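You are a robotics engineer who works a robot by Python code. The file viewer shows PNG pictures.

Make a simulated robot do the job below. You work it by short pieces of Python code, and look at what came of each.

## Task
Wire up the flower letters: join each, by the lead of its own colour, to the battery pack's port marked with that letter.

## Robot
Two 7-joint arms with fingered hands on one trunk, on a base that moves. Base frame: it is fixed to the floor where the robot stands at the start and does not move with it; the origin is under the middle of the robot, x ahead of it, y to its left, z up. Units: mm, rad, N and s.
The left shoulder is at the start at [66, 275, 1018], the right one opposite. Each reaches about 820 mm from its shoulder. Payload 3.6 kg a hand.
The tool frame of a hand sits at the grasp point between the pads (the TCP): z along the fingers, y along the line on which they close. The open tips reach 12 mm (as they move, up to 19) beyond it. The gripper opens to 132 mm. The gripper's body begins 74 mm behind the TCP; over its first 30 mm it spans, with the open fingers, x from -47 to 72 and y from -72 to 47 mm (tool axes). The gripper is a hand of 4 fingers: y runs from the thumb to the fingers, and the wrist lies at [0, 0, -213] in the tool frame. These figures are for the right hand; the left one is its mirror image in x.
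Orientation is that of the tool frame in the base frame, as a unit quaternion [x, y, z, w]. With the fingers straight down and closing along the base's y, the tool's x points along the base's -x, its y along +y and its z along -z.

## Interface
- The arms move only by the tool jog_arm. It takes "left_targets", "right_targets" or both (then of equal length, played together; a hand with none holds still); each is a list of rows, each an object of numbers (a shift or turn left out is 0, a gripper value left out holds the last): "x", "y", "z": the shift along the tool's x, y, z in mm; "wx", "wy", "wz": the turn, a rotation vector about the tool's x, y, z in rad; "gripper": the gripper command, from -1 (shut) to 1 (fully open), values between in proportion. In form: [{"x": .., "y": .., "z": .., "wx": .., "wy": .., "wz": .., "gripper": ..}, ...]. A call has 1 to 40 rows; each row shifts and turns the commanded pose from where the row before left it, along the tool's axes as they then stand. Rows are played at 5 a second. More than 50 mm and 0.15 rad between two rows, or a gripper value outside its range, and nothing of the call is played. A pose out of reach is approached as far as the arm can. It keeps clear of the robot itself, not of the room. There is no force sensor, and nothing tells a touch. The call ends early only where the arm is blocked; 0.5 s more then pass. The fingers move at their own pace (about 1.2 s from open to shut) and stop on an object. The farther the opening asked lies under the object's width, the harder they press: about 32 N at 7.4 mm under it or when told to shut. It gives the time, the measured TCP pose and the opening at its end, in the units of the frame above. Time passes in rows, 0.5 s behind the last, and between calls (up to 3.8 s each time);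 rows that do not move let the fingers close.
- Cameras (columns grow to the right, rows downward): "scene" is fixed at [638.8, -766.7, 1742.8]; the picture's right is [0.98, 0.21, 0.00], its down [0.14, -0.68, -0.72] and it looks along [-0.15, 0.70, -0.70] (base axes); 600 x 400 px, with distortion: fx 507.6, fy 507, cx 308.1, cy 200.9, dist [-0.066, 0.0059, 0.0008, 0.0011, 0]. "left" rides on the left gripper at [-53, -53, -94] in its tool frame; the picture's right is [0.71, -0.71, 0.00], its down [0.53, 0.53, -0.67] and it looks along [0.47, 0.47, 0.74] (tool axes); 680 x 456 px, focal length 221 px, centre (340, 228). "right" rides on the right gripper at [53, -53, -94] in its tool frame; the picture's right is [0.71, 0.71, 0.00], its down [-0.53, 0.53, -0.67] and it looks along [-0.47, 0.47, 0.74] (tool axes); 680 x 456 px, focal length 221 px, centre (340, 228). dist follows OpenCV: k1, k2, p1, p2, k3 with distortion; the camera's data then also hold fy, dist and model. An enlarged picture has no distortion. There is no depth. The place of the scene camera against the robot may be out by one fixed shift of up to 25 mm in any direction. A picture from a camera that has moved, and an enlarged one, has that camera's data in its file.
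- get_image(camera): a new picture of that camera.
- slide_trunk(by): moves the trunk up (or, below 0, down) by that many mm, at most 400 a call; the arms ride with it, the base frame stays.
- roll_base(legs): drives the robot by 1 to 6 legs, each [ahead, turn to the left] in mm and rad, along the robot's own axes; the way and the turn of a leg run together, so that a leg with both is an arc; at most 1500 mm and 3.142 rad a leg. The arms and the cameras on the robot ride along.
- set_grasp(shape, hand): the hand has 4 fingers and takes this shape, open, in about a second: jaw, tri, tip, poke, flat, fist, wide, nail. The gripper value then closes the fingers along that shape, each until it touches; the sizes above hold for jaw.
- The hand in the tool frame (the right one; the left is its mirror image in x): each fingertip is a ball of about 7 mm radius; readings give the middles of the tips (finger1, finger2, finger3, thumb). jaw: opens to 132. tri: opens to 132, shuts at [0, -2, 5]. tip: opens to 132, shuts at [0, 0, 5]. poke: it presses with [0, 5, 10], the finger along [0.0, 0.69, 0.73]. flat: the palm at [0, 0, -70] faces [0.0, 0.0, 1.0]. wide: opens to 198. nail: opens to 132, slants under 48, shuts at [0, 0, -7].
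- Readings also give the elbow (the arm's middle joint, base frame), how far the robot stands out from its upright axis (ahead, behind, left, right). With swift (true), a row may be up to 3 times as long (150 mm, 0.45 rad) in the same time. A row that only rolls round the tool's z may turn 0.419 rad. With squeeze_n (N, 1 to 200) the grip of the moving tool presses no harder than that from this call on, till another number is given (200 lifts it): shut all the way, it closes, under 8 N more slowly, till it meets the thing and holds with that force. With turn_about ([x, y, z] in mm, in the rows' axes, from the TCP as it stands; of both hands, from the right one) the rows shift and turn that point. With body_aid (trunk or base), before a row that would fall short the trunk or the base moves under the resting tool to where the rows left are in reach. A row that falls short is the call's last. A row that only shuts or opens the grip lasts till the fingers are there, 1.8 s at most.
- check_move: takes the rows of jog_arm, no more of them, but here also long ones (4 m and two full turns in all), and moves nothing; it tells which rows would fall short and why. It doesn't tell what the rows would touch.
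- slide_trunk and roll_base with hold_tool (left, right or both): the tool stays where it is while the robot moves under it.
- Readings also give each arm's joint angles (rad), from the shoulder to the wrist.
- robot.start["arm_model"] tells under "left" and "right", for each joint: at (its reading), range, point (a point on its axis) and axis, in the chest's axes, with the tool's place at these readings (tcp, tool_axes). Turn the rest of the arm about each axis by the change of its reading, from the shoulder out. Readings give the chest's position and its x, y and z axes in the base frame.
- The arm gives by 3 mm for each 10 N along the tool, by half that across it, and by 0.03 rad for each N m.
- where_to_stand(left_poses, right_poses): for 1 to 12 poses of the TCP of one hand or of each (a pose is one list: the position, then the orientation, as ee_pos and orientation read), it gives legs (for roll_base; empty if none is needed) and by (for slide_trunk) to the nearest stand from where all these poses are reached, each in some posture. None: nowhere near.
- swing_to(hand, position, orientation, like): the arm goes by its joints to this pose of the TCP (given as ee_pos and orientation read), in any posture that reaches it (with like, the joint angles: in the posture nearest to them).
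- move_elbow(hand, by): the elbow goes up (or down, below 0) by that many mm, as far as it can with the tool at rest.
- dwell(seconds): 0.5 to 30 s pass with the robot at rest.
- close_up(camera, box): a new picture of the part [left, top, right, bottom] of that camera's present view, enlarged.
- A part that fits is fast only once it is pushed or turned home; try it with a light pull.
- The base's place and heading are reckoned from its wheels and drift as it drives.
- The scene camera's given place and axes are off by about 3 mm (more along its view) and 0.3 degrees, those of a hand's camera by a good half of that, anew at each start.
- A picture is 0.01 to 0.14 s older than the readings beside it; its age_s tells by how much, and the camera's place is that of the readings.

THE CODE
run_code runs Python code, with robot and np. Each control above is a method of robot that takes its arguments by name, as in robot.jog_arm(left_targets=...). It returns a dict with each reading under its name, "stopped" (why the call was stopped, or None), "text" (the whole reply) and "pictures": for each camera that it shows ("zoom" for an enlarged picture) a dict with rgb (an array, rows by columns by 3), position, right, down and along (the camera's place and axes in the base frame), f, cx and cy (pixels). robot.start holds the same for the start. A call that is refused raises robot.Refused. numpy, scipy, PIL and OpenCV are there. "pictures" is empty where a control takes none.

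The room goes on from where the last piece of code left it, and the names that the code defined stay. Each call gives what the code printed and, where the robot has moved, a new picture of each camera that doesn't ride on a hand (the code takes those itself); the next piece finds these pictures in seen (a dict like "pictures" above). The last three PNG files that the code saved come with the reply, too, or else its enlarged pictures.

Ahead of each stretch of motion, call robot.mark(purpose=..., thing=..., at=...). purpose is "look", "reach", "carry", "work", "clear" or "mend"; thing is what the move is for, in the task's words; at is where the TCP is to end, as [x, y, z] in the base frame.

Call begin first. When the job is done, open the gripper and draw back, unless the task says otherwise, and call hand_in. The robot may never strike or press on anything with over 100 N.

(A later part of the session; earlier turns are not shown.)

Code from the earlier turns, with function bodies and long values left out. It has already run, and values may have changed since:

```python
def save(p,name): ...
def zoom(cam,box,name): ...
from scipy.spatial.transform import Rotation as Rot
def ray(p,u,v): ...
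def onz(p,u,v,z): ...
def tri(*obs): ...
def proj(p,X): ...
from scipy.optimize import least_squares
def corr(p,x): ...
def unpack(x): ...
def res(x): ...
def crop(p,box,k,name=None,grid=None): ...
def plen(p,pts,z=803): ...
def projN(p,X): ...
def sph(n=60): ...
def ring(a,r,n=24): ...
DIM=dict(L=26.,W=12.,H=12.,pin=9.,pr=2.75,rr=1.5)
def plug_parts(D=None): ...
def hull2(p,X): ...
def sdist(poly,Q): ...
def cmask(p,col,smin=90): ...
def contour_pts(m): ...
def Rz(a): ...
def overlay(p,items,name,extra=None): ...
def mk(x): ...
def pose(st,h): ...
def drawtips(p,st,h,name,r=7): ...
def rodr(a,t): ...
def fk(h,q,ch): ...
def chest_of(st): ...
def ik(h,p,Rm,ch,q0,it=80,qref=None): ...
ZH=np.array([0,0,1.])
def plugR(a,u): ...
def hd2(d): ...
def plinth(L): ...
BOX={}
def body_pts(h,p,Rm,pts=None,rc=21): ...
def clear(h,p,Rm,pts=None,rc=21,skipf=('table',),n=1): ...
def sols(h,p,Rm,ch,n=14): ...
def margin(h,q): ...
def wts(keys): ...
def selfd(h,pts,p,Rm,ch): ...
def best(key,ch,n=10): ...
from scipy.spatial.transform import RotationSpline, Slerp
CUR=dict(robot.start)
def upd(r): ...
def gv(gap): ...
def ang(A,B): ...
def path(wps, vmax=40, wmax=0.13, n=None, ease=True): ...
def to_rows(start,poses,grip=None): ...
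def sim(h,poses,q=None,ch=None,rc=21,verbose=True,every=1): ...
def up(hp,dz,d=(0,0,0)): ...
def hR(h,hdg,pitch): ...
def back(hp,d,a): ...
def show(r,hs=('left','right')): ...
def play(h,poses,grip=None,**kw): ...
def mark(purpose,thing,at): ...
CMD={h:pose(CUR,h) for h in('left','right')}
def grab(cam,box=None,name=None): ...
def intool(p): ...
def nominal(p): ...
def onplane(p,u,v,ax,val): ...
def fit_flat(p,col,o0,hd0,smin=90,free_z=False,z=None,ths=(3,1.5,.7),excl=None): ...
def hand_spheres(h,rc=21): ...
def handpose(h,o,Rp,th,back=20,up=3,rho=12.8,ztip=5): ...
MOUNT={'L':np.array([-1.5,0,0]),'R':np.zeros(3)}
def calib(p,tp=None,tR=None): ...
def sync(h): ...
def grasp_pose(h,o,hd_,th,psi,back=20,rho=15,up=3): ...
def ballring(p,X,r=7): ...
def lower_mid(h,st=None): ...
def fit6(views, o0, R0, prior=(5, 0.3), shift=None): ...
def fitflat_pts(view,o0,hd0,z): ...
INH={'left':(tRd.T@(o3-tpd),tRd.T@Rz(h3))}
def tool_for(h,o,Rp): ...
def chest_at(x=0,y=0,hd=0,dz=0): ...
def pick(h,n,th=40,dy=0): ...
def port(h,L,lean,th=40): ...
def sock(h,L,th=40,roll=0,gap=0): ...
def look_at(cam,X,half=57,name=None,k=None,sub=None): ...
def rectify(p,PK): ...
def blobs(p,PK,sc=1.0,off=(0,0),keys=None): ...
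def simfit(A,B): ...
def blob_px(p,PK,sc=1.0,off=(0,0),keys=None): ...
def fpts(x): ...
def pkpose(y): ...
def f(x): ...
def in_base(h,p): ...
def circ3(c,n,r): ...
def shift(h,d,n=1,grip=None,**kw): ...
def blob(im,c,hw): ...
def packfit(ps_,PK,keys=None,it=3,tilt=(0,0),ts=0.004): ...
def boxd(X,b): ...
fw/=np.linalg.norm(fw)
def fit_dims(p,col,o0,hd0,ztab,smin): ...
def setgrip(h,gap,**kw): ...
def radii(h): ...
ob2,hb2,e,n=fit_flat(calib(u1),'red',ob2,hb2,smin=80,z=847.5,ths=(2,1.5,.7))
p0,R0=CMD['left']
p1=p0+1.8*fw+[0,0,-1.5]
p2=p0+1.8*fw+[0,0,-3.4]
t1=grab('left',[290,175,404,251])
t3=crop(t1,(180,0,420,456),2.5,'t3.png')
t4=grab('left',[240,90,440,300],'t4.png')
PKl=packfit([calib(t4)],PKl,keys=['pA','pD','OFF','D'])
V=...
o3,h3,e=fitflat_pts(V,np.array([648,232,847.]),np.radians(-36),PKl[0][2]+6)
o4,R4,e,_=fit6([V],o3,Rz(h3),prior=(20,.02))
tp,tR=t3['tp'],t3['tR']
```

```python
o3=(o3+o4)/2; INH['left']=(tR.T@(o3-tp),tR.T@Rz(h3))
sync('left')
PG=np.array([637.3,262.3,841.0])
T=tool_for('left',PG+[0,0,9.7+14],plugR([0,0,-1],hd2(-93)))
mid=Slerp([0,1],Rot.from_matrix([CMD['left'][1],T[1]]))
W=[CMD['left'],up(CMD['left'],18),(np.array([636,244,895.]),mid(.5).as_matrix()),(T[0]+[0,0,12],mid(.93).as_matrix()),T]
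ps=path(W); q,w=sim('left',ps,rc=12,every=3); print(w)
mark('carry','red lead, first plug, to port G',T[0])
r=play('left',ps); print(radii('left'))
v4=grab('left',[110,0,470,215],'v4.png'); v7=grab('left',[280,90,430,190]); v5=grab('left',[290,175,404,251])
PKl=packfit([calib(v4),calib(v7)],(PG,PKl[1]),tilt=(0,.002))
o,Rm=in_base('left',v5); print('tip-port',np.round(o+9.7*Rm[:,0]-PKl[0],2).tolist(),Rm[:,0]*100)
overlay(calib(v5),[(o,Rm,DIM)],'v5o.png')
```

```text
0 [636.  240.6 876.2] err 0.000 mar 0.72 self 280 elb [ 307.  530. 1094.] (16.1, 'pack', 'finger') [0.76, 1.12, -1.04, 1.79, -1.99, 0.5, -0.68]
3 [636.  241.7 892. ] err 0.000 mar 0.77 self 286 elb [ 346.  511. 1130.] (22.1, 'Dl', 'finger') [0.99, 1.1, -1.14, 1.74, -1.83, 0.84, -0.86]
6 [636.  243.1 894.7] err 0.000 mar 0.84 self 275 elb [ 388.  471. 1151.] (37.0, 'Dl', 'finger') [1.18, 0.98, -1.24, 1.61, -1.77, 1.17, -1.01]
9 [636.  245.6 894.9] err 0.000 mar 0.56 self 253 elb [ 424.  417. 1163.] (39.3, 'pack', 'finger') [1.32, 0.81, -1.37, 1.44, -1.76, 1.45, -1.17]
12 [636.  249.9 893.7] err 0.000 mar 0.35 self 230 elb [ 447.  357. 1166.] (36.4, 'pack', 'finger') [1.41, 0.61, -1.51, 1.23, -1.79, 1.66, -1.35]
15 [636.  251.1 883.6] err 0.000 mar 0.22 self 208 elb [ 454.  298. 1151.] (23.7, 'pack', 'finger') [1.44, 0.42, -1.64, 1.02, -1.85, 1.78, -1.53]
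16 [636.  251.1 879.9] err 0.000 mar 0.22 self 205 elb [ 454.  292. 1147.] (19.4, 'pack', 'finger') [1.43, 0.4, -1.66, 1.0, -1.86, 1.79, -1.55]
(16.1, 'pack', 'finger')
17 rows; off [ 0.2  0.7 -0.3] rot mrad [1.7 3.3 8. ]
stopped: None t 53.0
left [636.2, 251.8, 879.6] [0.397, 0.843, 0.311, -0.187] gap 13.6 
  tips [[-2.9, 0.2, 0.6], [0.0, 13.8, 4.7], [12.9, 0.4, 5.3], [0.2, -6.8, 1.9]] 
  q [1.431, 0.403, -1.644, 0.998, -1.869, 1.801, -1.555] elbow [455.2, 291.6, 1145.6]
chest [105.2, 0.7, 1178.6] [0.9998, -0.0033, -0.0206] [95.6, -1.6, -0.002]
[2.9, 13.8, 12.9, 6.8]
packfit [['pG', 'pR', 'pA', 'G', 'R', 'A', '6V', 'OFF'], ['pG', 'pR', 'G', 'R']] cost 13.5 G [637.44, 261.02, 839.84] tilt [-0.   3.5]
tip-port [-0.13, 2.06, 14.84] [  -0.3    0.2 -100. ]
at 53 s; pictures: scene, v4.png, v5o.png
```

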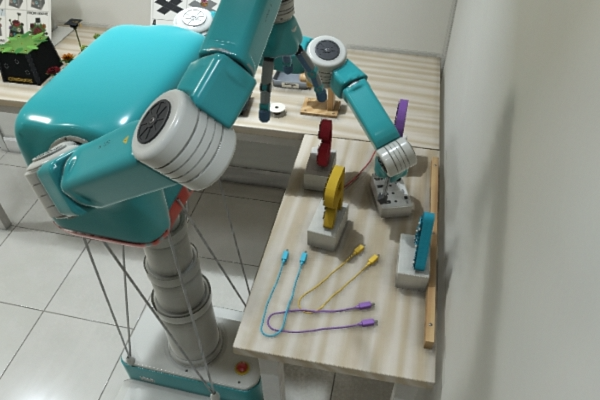

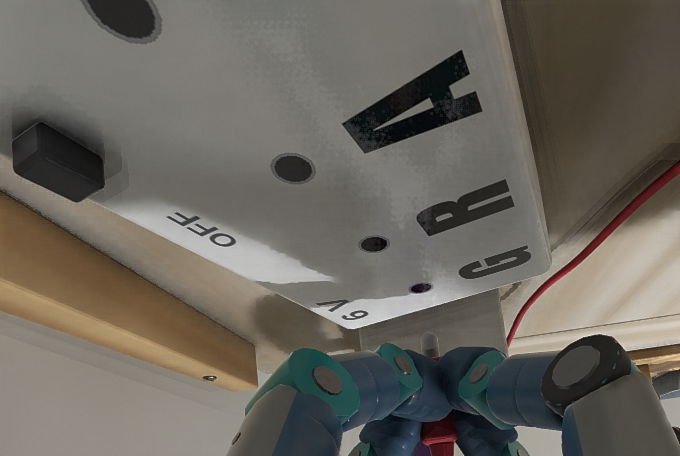

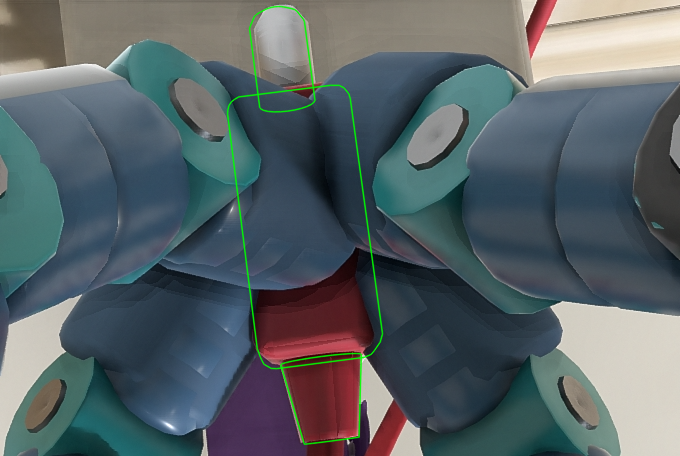

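```python
d=PKl[0]+[0,0,2.5]-(o+9.7*Rm[:,0]); p0,R0=CMD['left']
r=play('left',[(p0+d*[.8,.8,.5],R0),(p0+d*[1,1,.85],R0),(p0+d,R0)])
v4=grab('left',[80,0,470,235]); v7=grab('left',[280,110,430,210]); v5=grab('left',[290,150,404,226])
PKl=packfit([calib(v4),calib(v7)],PKl,tilt=(0,.002))
o,Rm=in_base('left',v5); print('tip-port',np.round(o+9.7*Rm[:,0]-PKl[0],2).tolist(),Rm[:,0]*100)
overlay(calib(v5),[(o,Rm,DIM)],'v5o.png',[circ3(PKl[0]+[0,0,.4],ZH,3.3)])
w1=look_at('right',PG+[0,0,10],name='w1.png',k=3)
```

```text
3 rows; off [ 0.6 -0.4 -1.7] rot mrad [2.6 0.8 7. ]
stopped: None t 54.0
left [636.8, 248.6, 865.9] [0.397, 0.843, 0.312, -0.186] gap 13.6 
  tips [[-2.9, 0.2, 0.6], [0.0, 13.8, 4.7], [12.9, 0.4, 5.3], [0.2, -6.8, 1.9]] 
  q [1.412, 0.375, -1.655, 0.955, -1.88, 1.78, -1.562] elbow [453.1, 285.4, 1139.4]
chest [105.2, 0.7, 1178.6] [0.9998, -0.0033, -0.0206] [95.6, -1.6, -0.002]
packfit [['pR', 'pA', 'pD', 'G', 'R', 'A', 'OFF'], ['pR', 'G', 'R']] cost 7.5 G [637.48, 259.56, 840.08] tilt [-0.5  0.6]
tip-port [0.5, 0.34, 0.92] [  -0.1    0.3 -100. ]
at 54 s; pictures: scene, v5o.png, w1.png
```

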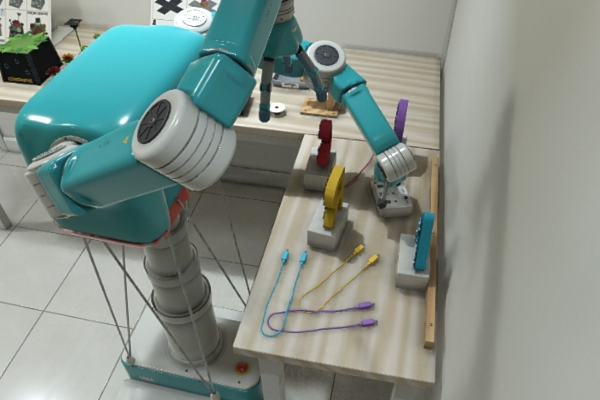

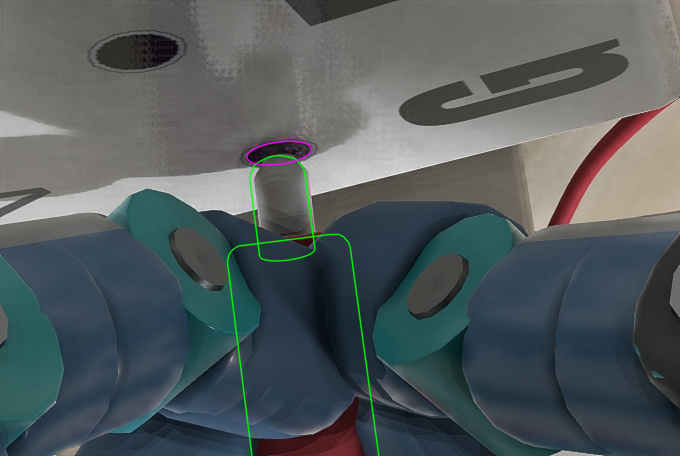

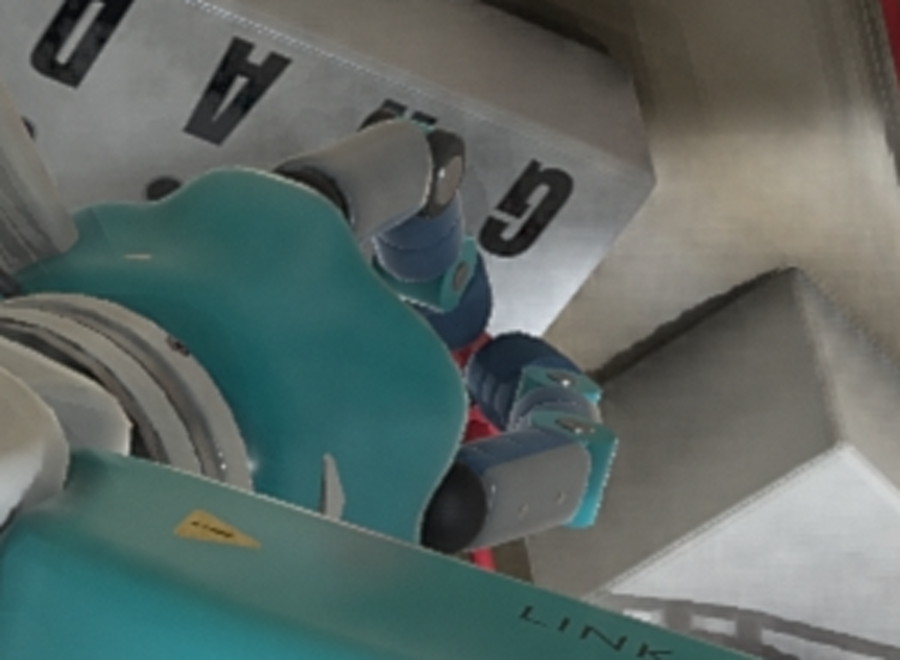

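```python
def latdir(h,a):
    zt=CMD[h][1][:,2]; l=zt-a*(zt@a); return l/np.linalg.norm(l)
DN=np.array([0,0,-1.]); lat=latdir('left',DN); p0,R0=CMD['left']; c=np.array([-.5,-.3,0]); free0=p0+c+DN*10.6
mark('work','red lead, first plug, into port G',free0)
r=play('left',[(p0+c+DN*1,R0),(p0+c+DN*4,R0),(p0+c+DN*7.5+.3*lat,R0),(p0+c+DN*11+.7*lat,R0),(p0+c+DN*14+1.0*lat,R0)]); print(radii('left'))
def packstate(h,keys=None,name='x5o.png'):
    global PKl
    v4=grab(h,[80,20,470,255] if h=='left' else [210,20,600,255]); v5=grab(h,[285,175,399,251])
    PKl=packfit([calib(v4)],PKl,tilt=(0,.002),keys=keys)
    o,Rm=in_base(h,v5); overlay(calib(v5),[(o,Rm,DIM)],name,[circ3(PKl[0]+30*i*PKl[1][:,0]+[0,0,.4],ZH,3.3) for i in range(4) if projN(calib(v5),(PKl[0]+30*i*PKl[1][:,0])[None])[0,1]>-200])
    save(v4,'x4.png'); print('nominal face-G',np.round(PKl[1].T@(o-PKl[0]),2).tolist()); return o
o=packstate('left',['pR','pA','pD','G','R','A','OFF'])
```

```text
5 rows; off [1.5 1.  1.2] rot mrad [ 5.8 -2.1  4.8]
stopped: None t 55.5
left [637.1, 250.7, 854.8] [0.397, 0.842, 0.314, -0.185] gap 13.5 
  tips [[-2.9, 0.2, 0.6], [-0.1, 14.3, 6.3], [12.9, 0.4, 5.3], [-0.3, -7.7, 1.7]] 
  q [1.395, 0.354, -1.665, 0.922, -1.89, 1.761, -1.564] elbow [449.0, 285.3, 1128.7]
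chest [104.6, 0.4, 1178.6] [0.9998, -0.0033, -0.02] [95.6, -1.6, -0.002]
[2.9, 14.3, 12.9, 7.7]
packfit [['pA', 'pD', 'A', 'OFF']] cost 3.3 G [638.16, 261.47, 840.12] tilt [0.9 3.4]
nominal face-G [-0.46, 0.36, -0.48]
at 55 s; pictures: scene, x5o.png, x4.png
```

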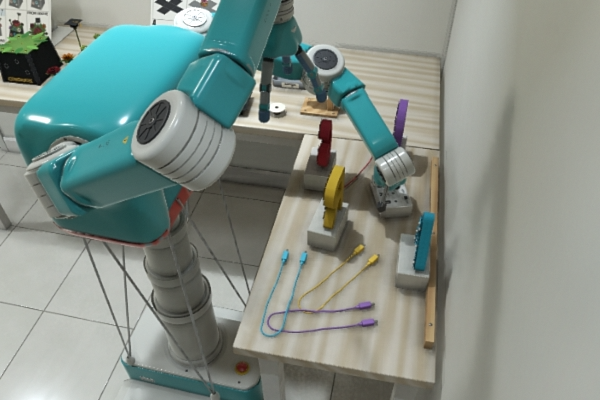

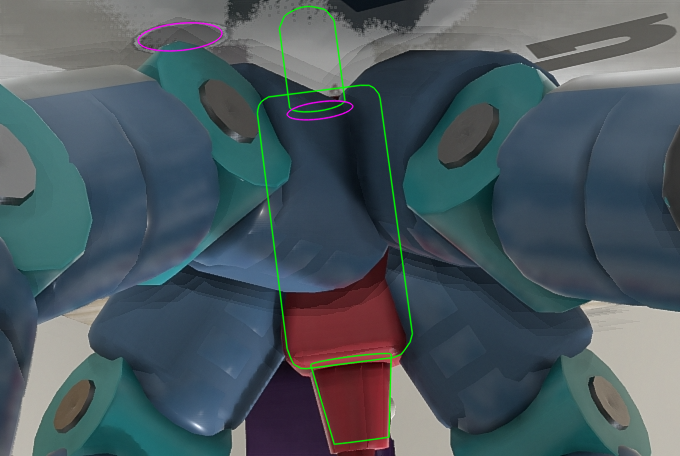

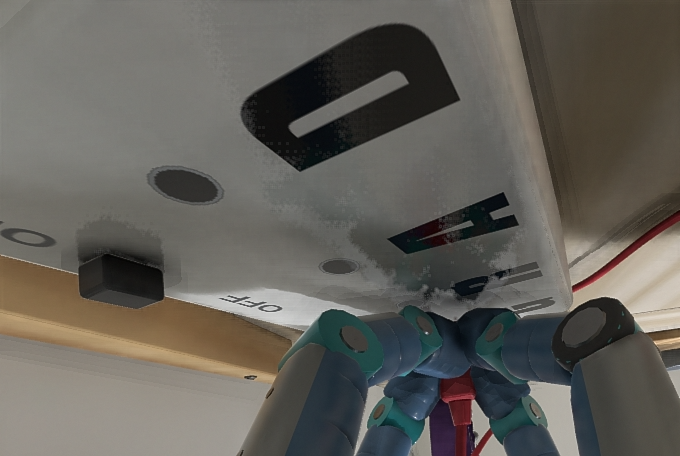

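```python
p0,R0=CMD['left']
r=play('left',[(p0+DN*1.5,R0),(free0,R0),(free0-DN*1.6,R0)])
o=packstate('left',['pR','pA','pD','G','R','A','OFF'],'y1.png')
mark('clear','red lead, first plug',free0)
def release(h,gap,base=None):
    P=CMD[h] if base is None else base
    r=play(h,([P] if base is not None else [])+[P],([None] if base is not None else [])+[gv(gap)])
    for i in range(3):
        print('radii',radii(h))
        if min(radii(h))>(gap+14)/2-2.2: break
        upd(robot.dwell(seconds=0.6))
    else: print('NOT OPEN')
release('left',30,(free0,R0))
y2=grab('left',[285,175,399,251],'y2.png')
```

```text
3 rows; off [-0.2  1.8 -2.6] rot mrad [-0.4  4.7  6.7]
stopped: None t 56.6
left [635.5, 250.5, 856.0] [0.398, 0.843, 0.31, -0.187] gap 13.5 
  tips [[-2.9, 0.2, 0.6], [0.3, 15.5, 5.5], [12.9, 0.4, 5.3], [-0.3, -7.7, 1.7]] 
  q [1.398, 0.363, -1.662, 0.939, -1.883, 1.763, -1.562] elbow [448.7, 283.5, 1131.0]
chest [105.1, -1.1, 1177.5] [0.9998, -0.0033, -0.021] [95.6, -1.6, -0.002]
packfit [['pA', 'pD', 'A', 'OFF']] cost 1.3 G [637.07, 261.49, 839.99] tilt [2.5 3.4]
nominal face-G [-0.37, -0.34, 0.77]
2 rows; off [1.3 2.  1.5] rot mrad [ 2.1 -1.5  8.1]
stopped: None t 58.1
left [637.0, 250.7, 858.5] [0.396, 0.843, 0.312, -0.185] gap 31.5 
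  tips [[-16.6, 0.7, 3.6], [0.5, 21.4, 4.4], [21.3, 0.6, 5.3], [-0.1, -20.9, 4.8]] 
  q [1.401, 0.361, -1.662, 0.932, -1.885, 1.766, -1.562] elbow [449.7, 285.4, 1132.0]
chest [102.7, -0.4, 1177.7] [0.9998, -0.0033, -0.0198] [95.6, -1.6, -0.002]
radii [16.6, 21.4, 21.3, 20.9]
radii [16.6, 18.0, 18.0, 20.9]
radii [14.8, 24.2, 23.4, 18.9]
NOT OPEN
at 60 s; pictures: scene, y1.png, x4.png, y2.png
```

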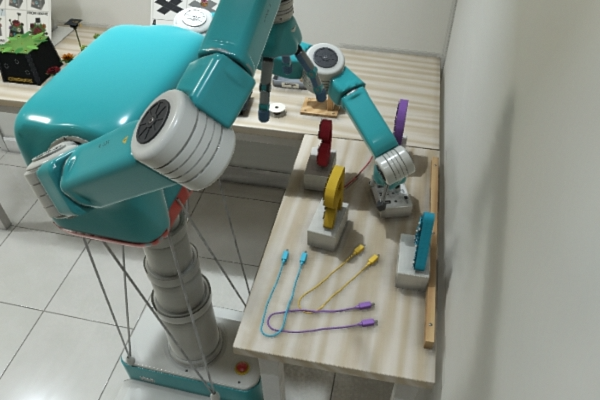

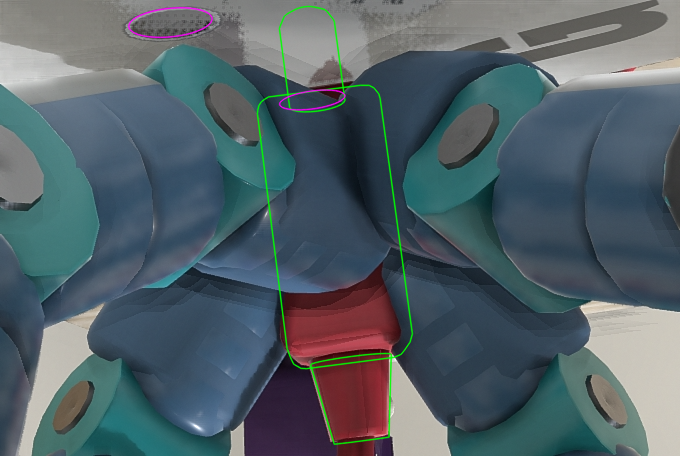

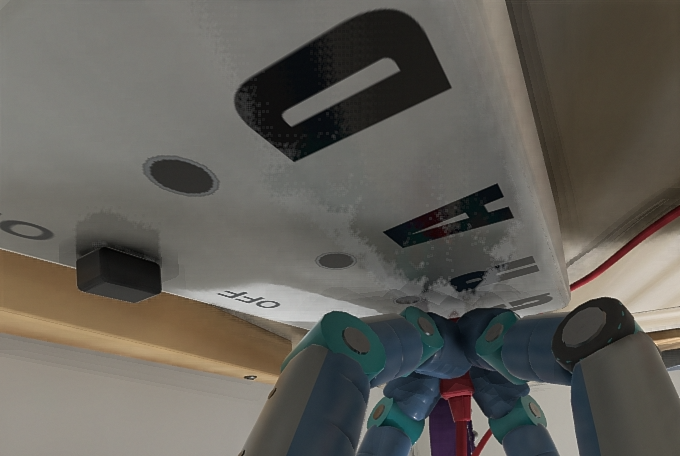

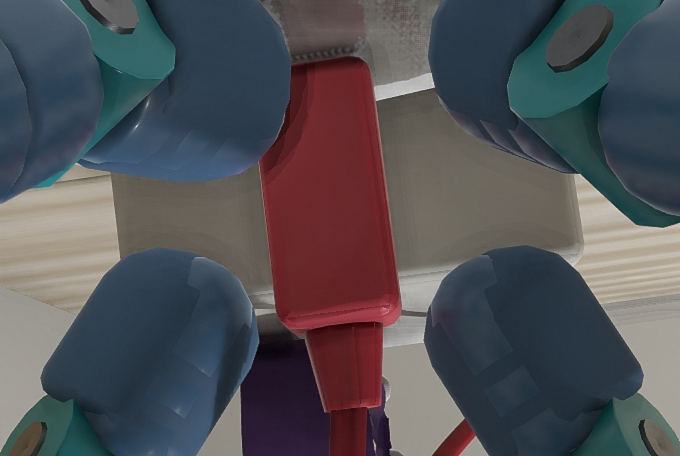

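```python
p0,R0=CMD['left']; zt=R0[:,2]
r=play('left',[(p0-6*zt+[0,0,3],R0),(p0-24*zt+[0,0,6],R0),(p0-42*zt+[0,0,10],R0)]); print(radii('left'))
q0=grab('left',None,'q0.png'); q1=look_at('left',PKl[0]+[0,0,15],name='q1.png'); q2=grab('scene',[290,110,430,205],'q2.png')
```

```text
3 rows; off [-0.5  0.2 -3.3] rot mrad [-0.3  0.5  5. ]
stopped: None t 61.0
left [637.7, 220.7, 894.7] [0.398, 0.843, 0.311, -0.185] gap 29.9 
  tips [[-23.7, -0.4, 5.8], [-0.5, 21.5, 5.5], [21.3, 0.1, 4.3], [-0.4, -22.2, 5.1]] 
  q [1.47, 0.33, -1.634, 0.935, -1.843, 1.838, -1.557] elbow [453.3, 266.6, 1152.2]
chest [104.5, -0.0, 1177.8] [0.9998, -0.0033, -0.0206] [95.6, -1.6, -0.002]
[23.7, 21.5, 21.3, 22.2]
at 61 s; pictures: scene, q0.png, q1.png, q2.png
```

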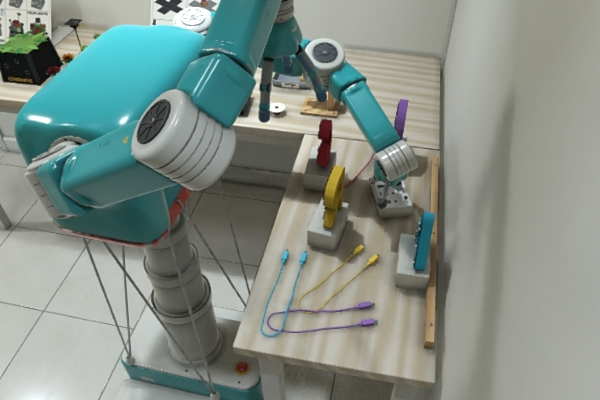

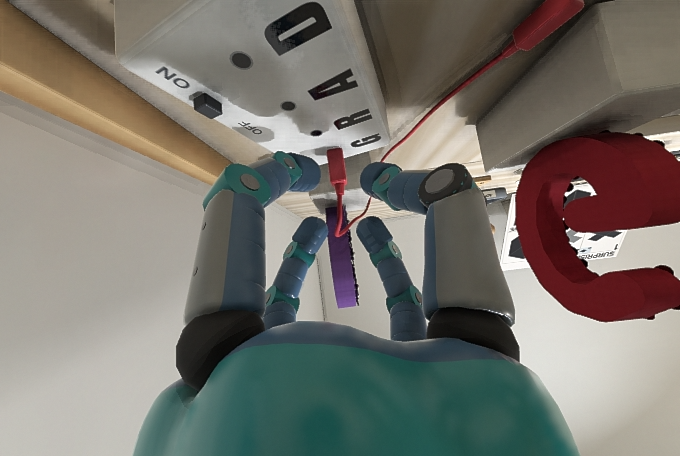

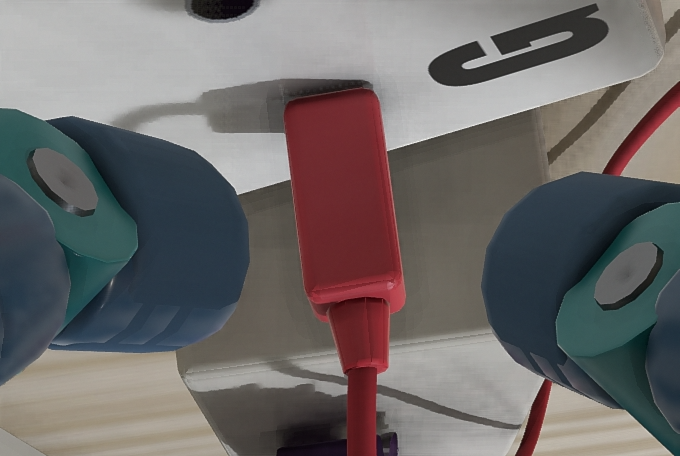

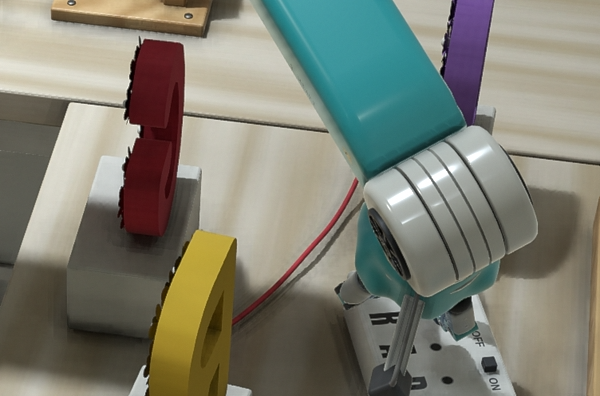

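```python
def seat(p,col,o0,R0,smin=80,ths=(2.5,1.5,.8,.5),name=None):
    # plug on a known axis: fit only slide along the axis and roll about it
    Q=contour_pts(cmask(p,col,smin)); pp=plug_parts(); x=np.zeros(2)
    def ps_(y): return o0-y[0]*R0[:,0],R0@Rot.from_rotvec([y[1],0,0]).as_matrix()
    for th in ths:
        o,Rm=ps_(x); sc_=np.dot(o-p['position'],p['along'])/p['f']; d={k:sdist(hull2(p,o+v@Rm.T),Q)*sc_ for k,v in pp.items()}
        S=Q[(abs(d['body'])<th)&(d['cone']>.7)]
        s=least_squares(lambda y:sdist(hull2(p,ps_(y)[0]+pp['body']@ps_(y)[1].T),S)*sc_,x,loss='soft_l1',f_scale=.15,x_scale=[1,.05],jac='3-point'); x=s.x
    if name: overlay(p,[(*ps_(x),DIM)],name)
    print('gap %.2f roll %.0f res %.2f n %d'%(x[0],np.degrees(x[1]),np.std(s.fun),len(S))); return x
q5=grab('left',[150,0,450,200]); PKl=packfit([calib(q5)],PKl,tilt=(0,.002),keys=['pR','pA','pD','G','R','A','D','OFF'])
seat(calib(q1),'red',PKl[0],plugR([0,0,-1],hd2(-93)),name='q1o.png')
w2=look_at('right',np.array([540,260,810.]),half=57,name='w2.png')
w3=grab('left',[470,0,620,100],'w3.png')
```

```text
packfit [['pR', 'pA', 'pD', 'G', 'R', 'A', 'OFF']] cost 10.4 G [638.02, 261.12, 839.47] tilt [-3.6  3.9]
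gap 0.52 roll -4 res 0.12 n 579
at 61 s; pictures: q1o.png, w2.png, w3.png
```

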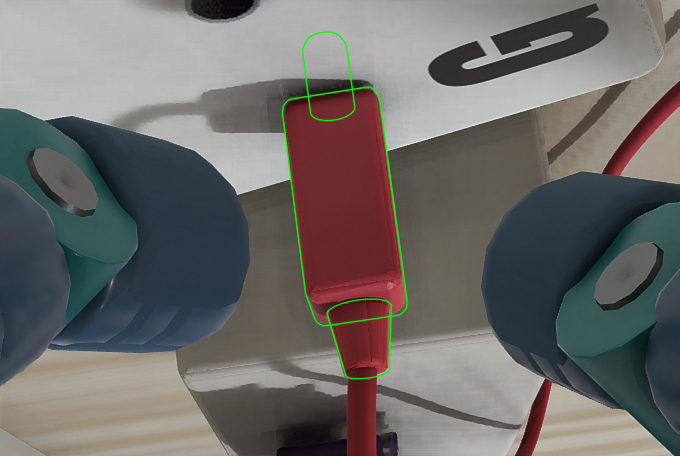

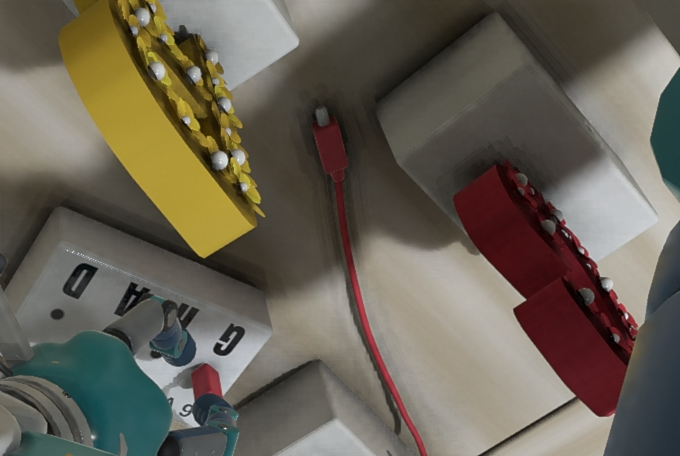

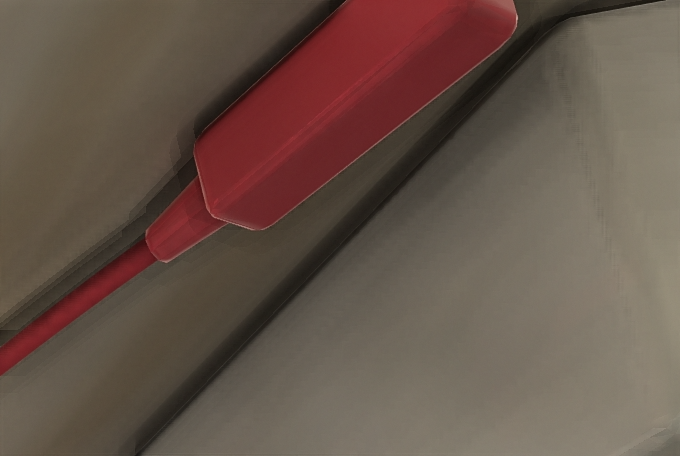

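```python
MOUNT['R']=np.array([0,0,0.])
cw=calib(w2); o=onz(cw,323,124,807.3); print(o, onz(cw,338,176,807.3), 'G corner',onz(cw,398,164,852.8),onz(cw,378,108,801.3), 'P_fl',onz(cw,271,335,841))
oa,ha,e,n=fit_flat(cw,'red',o,np.radians(-115),smin=100,z=807.3,ths=(4,3,1.5,1)); print(oa,np.degrees(ha),e,n)
print('cable',[onz(cw,u,v,803).round().tolist() for u,v in[(343,220),(352,270),(368,330),(395,390)]])
for th in(40,):
  for psi in(0,-5,-10,-15):
    p,Rm=grasp_pose('left',oa,ha,th,psi,back=21,up=0); print(psi,p,p-213*Rm[:,2],clear('left',p,Rm,rc=21,n=4))
```

```text
[509.1 204.6 807.3] [521.3 234.3 807.3] G corner [487.7 219.7 852.8] [486.  220.2 801.3] P_fl [595.6 267.3 841. ]
[509.1 206.3 807.3] -114.41721187762995 0.2949210897949851 58
cable [[536.0, 261.0, 803.0], [552.0, 291.0, 803.0], [569.0, 331.0, 803.0], [584.0, 380.0, 803.0]]
0 [515.4 220.1 822. ] [582.8 368.7 958.9] [(-11.5, 'Gp', 'finger'), (-6.0, 'Dl', 'wrist'), (6.0, 'Gl', 'finger'), (17.3, 'pack', 'finger')]
-5 [514.9 220.3 822. ] [595.  362.4 958.9] [(-18.4, 'Dl', 'wrist'), (-11.8, 'Gp', 'finger'), (6.3, 'Gl', 'finger'), (13.5, 'pack', 'finger')]
-10 [514.5 220.6 822. ] [606.7 355.2 958.9] [(-30.3, 'Dl', 'wrist'), (-11.8, 'Gp', 'finger'), (6.2, 'Gl', 'finger'), (10.0, 'pack', 'finger')]
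-15 [514.1 220.9 822. ] [617.7 346.9 958.9] [(-41.6, 'Dl', 'wrist'), (-11.6, 'Gp', 'finger'), (6.4, 'Gl', 'finger'), (7.1, 'pack', 'finger')]
at 61 s; pictures: none, as the robot has not moved
```

```python
def pose_by_tip(h,Rm,tip_world,r,which):
    d={'left':{1:[0,1,0],2:[1,0,0]},'right':{1:[0,1,0],2:[-1,0,0]}}[h][which]
    return tip_world-Rm@(np.array(d)*r+[0,0,5]),Rm
aA=Rz(ha)[:,0]; wA=-Rz(ha)[:,1]
for th in(40,45):
 for hdg in(-106,-102,-98):
  for b in(10,15):
    Rm=hR('left',hdg,th); Tw=oa-b*aA+15*wA; Tw[2]=809.5
    out=[]
    for r_,push in((34,0),(40,0),(46,0),(40,6),(34,10),(28,14),(21,17)):
        p,_=pose_by_tip('left',Rm,Tw+push*np.array([1,0,0]),r_,2); c=clear('left',p,Rm,rc=r_); out.append(f'{r_}/{push}:{c[0]:.0f}{c[1]}')
    print(th,hdg,b,out)
```

```text
40 -106 10 ['34/0:-3Gp', '40/0:-2Gp', '46/0:-1Gp', '40/6:3Dl', '34/10:2Dl', '28/14:2Dl', '21/17:3Dl']
40 -106 15 ['34/0:-1Gp', '40/0:0Gp', '46/0:1Gp', '40/6:1Dl', '34/10:0Dl', '28/14:-0Dl', '21/17:1Dl']
40 -102 10 ['34/0:-4Gp', '40/0:-3Gp', '46/0:-2Gp', '40/6:3Gp', '34/10:6Gp', '28/14:7Gp', '21/17:4Gp']
40 -102 15 ['34/0:-2Gp', '40/0:-1Gp', '46/0:0Gp', '40/6:5Gp', '34/10:8Gp', '28/14:6Gp', '21/17:5Gp']
40 -98 10 ['34/0:-6Gp', '40/0:-4Gp', '46/0:-3Gp', '40/6:2Gp', '34/10:4Gp', '28/14:5Gp', '21/17:4Gp']
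40 -98 15 ['34/0:-4Gp', '40/0:-2Gp', '46/0:-1Gp', '40/6:4Gp', '34/10:6Gp', '28/14:7Gp', '21/17:6Gp']
45 -106 10 ['34/0:-3Gp', '40/0:-2Gp', '46/0:-1Gp', '40/6:4Gp', '34/10:6Dl', '28/14:5Dl', '21/17:3Gp']
45 -106 15 ['34/0:-1Gp', '40/0:-0Gp', '46/0:1Gp', '40/6:4Dl', '34/10:4Dl', '28/14:3Dl', '21/17:3Gp']
45 -102 10 ['34/0:-4Gp', '40/0:-3Gp', '46/0:-2Gp', '40/6:3Gp', '34/10:6Gp', '28/14:7Gp', '21/17:4Gp']
45 -102 15 ['34/0:-2Gp', '40/0:-1Gp', '46/0:0Gp', '40/6:5Gp', '34/10:8Gp', '28/14:7Gp', '21/17:4Gp']
45 -98 10 ['34/0:-7Gp', '40/0:-4Gp', '46/0:-3Gp', '40/6:2Gp', '34/10:3Gp', '28/14:5Gp', '21/17:5Gp']
45 -98 15 ['34/0:-5Gp', '40/0:-2Gp', '46/0:-1Gp', '40/6:4Gp', '34/10:5Gp', '28/14:7Gp', '21/17:6Gp']
at 61 s; pictures: none, as the robot has not moved
```

```python
BOX['plugG']=(np.array([638,262,866.]),np.eye(3),np.array([7,7,25.]))
sync('left')
Rm=hR('left',-103,41); Tw=oa-17*aA+14*wA; Tw[2]=809.5
LP=pose_by_tip('left',Rm,Tw,42,2); T=up(LP,24,(6,0,0))
mid=Slerp([0,1],Rot.from_matrix([CMD['left'][1],T[1]]))
W=[CMD['left'],(np.array([612,205,915.]),mid(.15).as_matrix()),(np.array([560,198,915.]),mid(.62).as_matrix()),(T[0]+[3,0,25],mid(.97).as_matrix()),T]
ps=path(W); rc=np.interp(np.arange(len(ps)),[0,len(ps)-7,len(ps)-3],[22,22,42]); q,w=sim('left',ps,rc=rc,every=2); print(w)
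```

```text
0 [632.  216.7 900.2] err 0.000 mar 0.18 self 202 elb [ 456.  279. 1157.] (19.7, 'plugG', 'finger') [1.47, 0.37, -1.6, 1.0, -1.82, 1.83, -1.53]
2 [608.8 204.3 915. ] err 0.000 mar 0.24 self 221 elb [ 452.  331. 1172.] (35.5, 'plugG', 'finger') [1.46, 0.54, -1.48, 1.27, -1.73, 1.77, -1.46]
4 [588.8 200.7 915. ] err 0.000 mar 0.36 self 241 elb [ 438.  383. 1170.] (30.3, 'Rl', 'camera') [1.39, 0.7, -1.37, 1.46, -1.65, 1.65, -1.47]
6 [572.1 198.6 915. ] err 0.000 mar 0.50 self 258 elb [ 417.  429. 1160.] (19.0, 'Rl', 'camera') [1.28, 0.84, -1.26, 1.59, -1.56, 1.5, -1.53]
8 [558.2 198.1 914.9] err 0.000 mar 0.65 self 273 elb [ 389.  467. 1144.] (32.1, 'Rl', 'camera') [1.16, 0.95, -1.16, 1.66, -1.44, 1.36, -1.65]
10 [548.4 201.6 908. ] err 0.000 mar 0.77 self 283 elb [ 360.  494. 1121.] (37.8, 'plugG', 'finger') [1.0, 1.02, -1.05, 1.65, -1.29, 1.24, -1.85]
12 [538.9 205.5 887.6] err 0.000 mar 0.84 self 283 elb [ 334.  506. 1087.] (14.4, 'Dl', 'wrist') [0.83, 1.02, -0.96, 1.58, -1.11, 1.17, -2.13]
14 [534.8 205.5 859.2] err 0.000 mar 0.75 self 277 elb [ 326.  502. 1065.] (5.7, 'Dl', 'wrist') [0.76, 0.98, -0.94, 1.51, -1.07, 1.15, -2.25]
(5.7, 'Dl', 'wrist')
at 61 s; pictures: none, as the robot has not moved
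```

```python
Rm=hR('left',-101,41); LP=pose_by_tip('left',Rm,Tw,42,2); T=up(LP,24,(5,0,0))
mid=Slerp([0,1],Rot.from_matrix([CMD['left'][1],T[1]]))
W=[CMD['left'],(np.array([612,205,915.]),mid(.15).as_matrix()),(np.array([558,200,915.]),mid(.62).as_matrix()),(T[0]+[2,0,25],mid(.97).as_matrix()),T]
ps=path(W); rc=np.interp(np.arange(len(ps)),[0,len(ps)-7,len(ps)-3],[22,22,42]); q,w=sim('left',ps,rc=rc,verbose=False); print(w)
mark('reach','red lead, second plug',LP[0])
g=[None]*len(ps); g[-7]=gv(45); g[-5]=gv(69.5)
r=play('left',ps,g); print(radii('left'))
z0_=grab('left',None,'z0.png'); z1_=grab('left',[310,170,490,290],'z1.png'); z2_=grab('scene',[290,110,430,205],'z2.png')
```

```text
(5.9, 'Gp', 'finger')
15 rows; off [0.2 0.7 2.2] rot mrad [-0.4 -2.2  3.9]
stopped: None t 64.4
left [534.7, 207.1, 861.4] [0.426, 0.804, -0.396, 0.123] gap 68.7 
  tips [[-40.6, -0.8, 5.5], [-0.1, 40.9, 4.6], [41.1, 0.2, 4.5], [-0.2, -40.9, 5.6]] 
  q [0.775, 1.018, -1.0, 1.543, -1.031, 1.082, -2.238] elbow [322.5, 508.3, 1079.4]
chest [103.4, 0.5, 1180.8] [0.9998, -0.0033, -0.0197] [95.6, -1.6, -0.002]
[40.6, 40.9, 41.1, 40.9]
at 64 s; pictures: scene, z0.png, z1.png, z2.png
```

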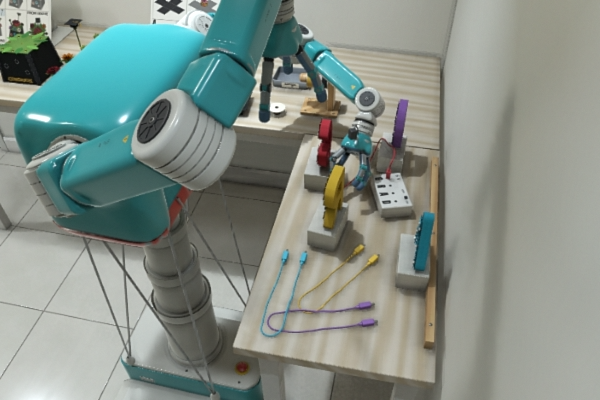

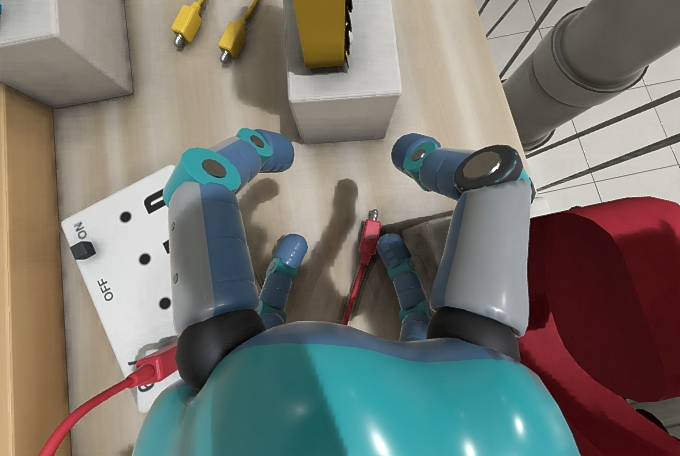

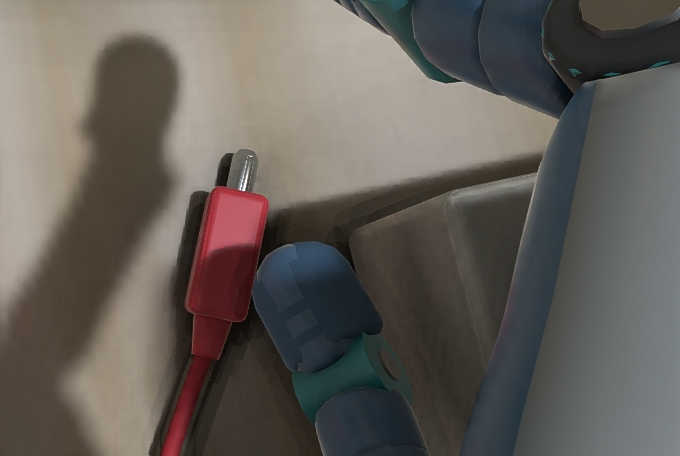

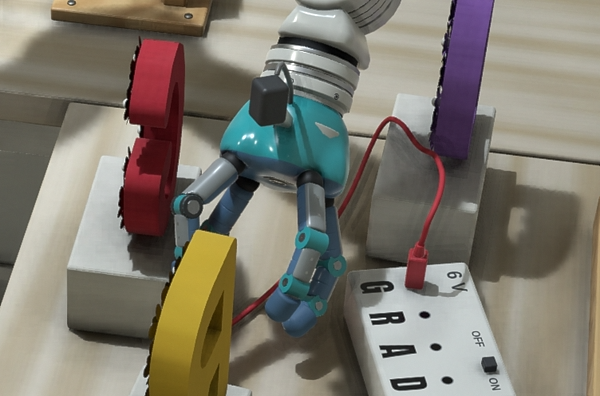

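```python
z3_=grab('left',[40,150,260,420]); PKt=packfit([calib(z3_)],(np.array([637,263,842.]),PKl[1]),keys=['pR','pA','pD','OFF'])
cz=calib(z1_)
for sm in(70,100):
    o_,h_,e,n=fit_flat(cz,'red',oa,ha,smin=sm,free_z=True,ths=(4,3,1.5,.7,.5)); print(o_,np.degrees(h_),e,n)
oa,ha,e,n=fit_flat(cz,'red',oa,ha,smin=80,z=808,ths=(4,3,1.5,.7)); print(oa,np.degrees(ha),e,n)
print('corner bottom',onz(cz,350,233,802),'top',onz(cz,447,195,853.5))
tp,tR=pose(CUR,'left'); print('west tip',tp+tR@np.array(CUR['left_fingertips'][2]))
```

```text
packfit [[]] cost 0.0 G [637.0, 263.0, 842.0] tilt [ 0. -0.]
[510.  207.4 808.1] -113.79323632114944 0.12123924559888348 159
[509.7 207.3 806.3] -114.01298960350402 0.1790982386698447 192
[510.  207.4 808. ] -113.7691455179768 0.13176208298633021 160
corner bottom [487.3 219.4 802. ] top [486.9 219.3 853.5]
west tip [509.3 228.  836.3]
at 64 s; pictures: 214_zoom.png
```

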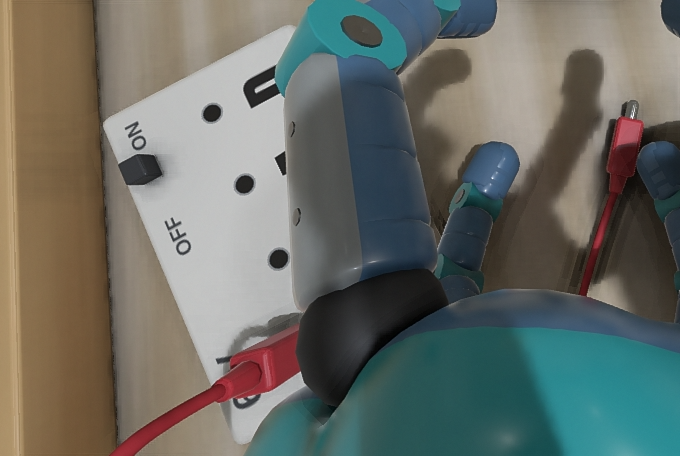

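```python
sync('left'); Rm=CMD['left'][1]
aA=Rz(ha)[:,0]; wA=-Rz(ha)[:,1]
Tw=oa-16*aA+13.8*wA; Tw[2]=810.8
L0=pose_by_tip('left',Rm,Tw,41,2); ps=[up(L0,17),up(L0,5),L0]; g=[None]*3
for i,gap in enumerate((58,48,38,28.5)):
    ps.append(pose_by_tip('left',Rm,Tw+np.array([4.3*(i+1),-.3*(i+1),-.3*(i+1)]),(gap+14)/2,2)); g.append(gv(gap))
print([clear('left',*p_,rc=r_) for p_,r_ in zip(ps,(41,41,41,36,31,26,21))])
r=play('left',ps,g); print(radii('left'),lower_mid('left'))
s3=grab('left',[280,165,410,275])
ob2,hb2,e,n=fit_flat(calib(s3),'red',oa+[14,0,0],np.radians(-108),smin=85,free_z=True,ths=(8,6,4,3,1.5,.7,.5)); print(ob2,np.degrees(hb2),e,n)
print('lower mid in plug frame',Rz(hb2).T@(lower_mid('left')-ob2))
overlay(calib(s3),[(ob2,Rz(hb2),DIM)],'s3o.png')
```

```text
[(1.2, 'Gp', 'finger'), (1.2, 'Gp', 'finger'), (1.2, 'Gp', 'finger'), (4.5, 'Gp', 'finger'), (7.1, 'Gp', 'finger'), (5.8, 'Gp', 'finger'), (7.5, 'Gp', 'finger')]
7 rows; off [ 1.   1.2 -0.2] rot mrad [0. 0. 0.]
stopped: None t 66.2
left [535.7, 218.8, 824.1] [0.426, 0.804, -0.396, 0.123] gap 33.1 
  tips [[-23.5, -0.4, 4.6], [0.2, 22.6, 5.3], [23.2, 0.4, 5.3], [0.7, -22.3, 5.1]] 
  q [0.731, 0.97, -1.005, 1.438, -1.038, 1.093, -2.337] elbow [320.0, 500.3, 1059.0]
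chest [103.5, 0.4, 1180.8] [0.9998, -0.0033, -0.0197] [95.6, -1.6, -0.002]
[23.5, 22.6, 23.2, 22.3] [536.9 225.5 808.2]
[522.7 205.4 808.2] -119.04948178239509 0.14677501430893114 228
lower mid in plug frame [-24.4   2.6   0. ]
at 66 s; pictures: scene, s3o.png
```

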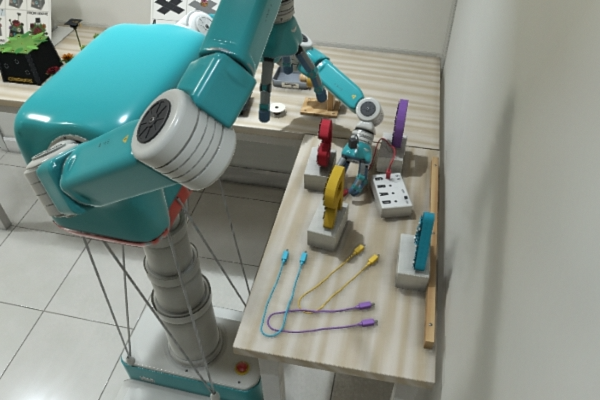

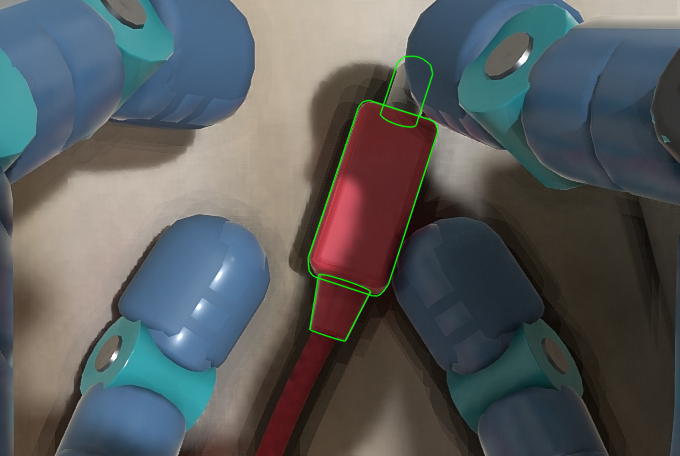

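```python
p0,R0=CMD['left']; zt=R0[:,2]; fw=np.r_[zt[:2],0]; fw/=np.linalg.norm(fw); lf=np.cross(ZH,fw)
p1=p0+5.5*fw+[0,0,0.3]; p2=p0+6*fw+[0,0,-2.6]
r=play('left',[(p1,R0),(p2,R0),(p2,R0),(p2,R0)],[None,None,None,gv(13)]); print(radii('left'),lower_mid('left'))
t1=grab('left',[290,175,404,251]); t3=crop(t1,(180,0,420,456),2.5,'t3.png')
t2=look_at('right',ob2,k=3,name='t2.png')
```

```text
4 rows; off [ 0.5  0.3 -2. ] rot mrad [0. 0. 0.]
stopped: None t 72.7
left [534.0, 212.0, 819.7] [0.426, 0.804, -0.396, 0.123] gap 18.9 
  tips [[-0.8, -0.3, -1.4], [-0.2, 13.7, 3.8], [14.1, -0.4, 4.3], [0.5, -7.2, -0.4]] 
  q [0.731, 0.956, -1.012, 1.44, -1.049, 1.079, -2.33] elbow [320.4, 497.7, 1053.8]
chest [103.5, 0.4, 1180.8] [0.9998, -0.0033, -0.0198] [95.6, -1.6, -0.002]
[0.9, 13.7, 14.1, 7.2] [534.4 215.2 809.8]
at 73 s; pictures: scene, t3.png, t2.png
```

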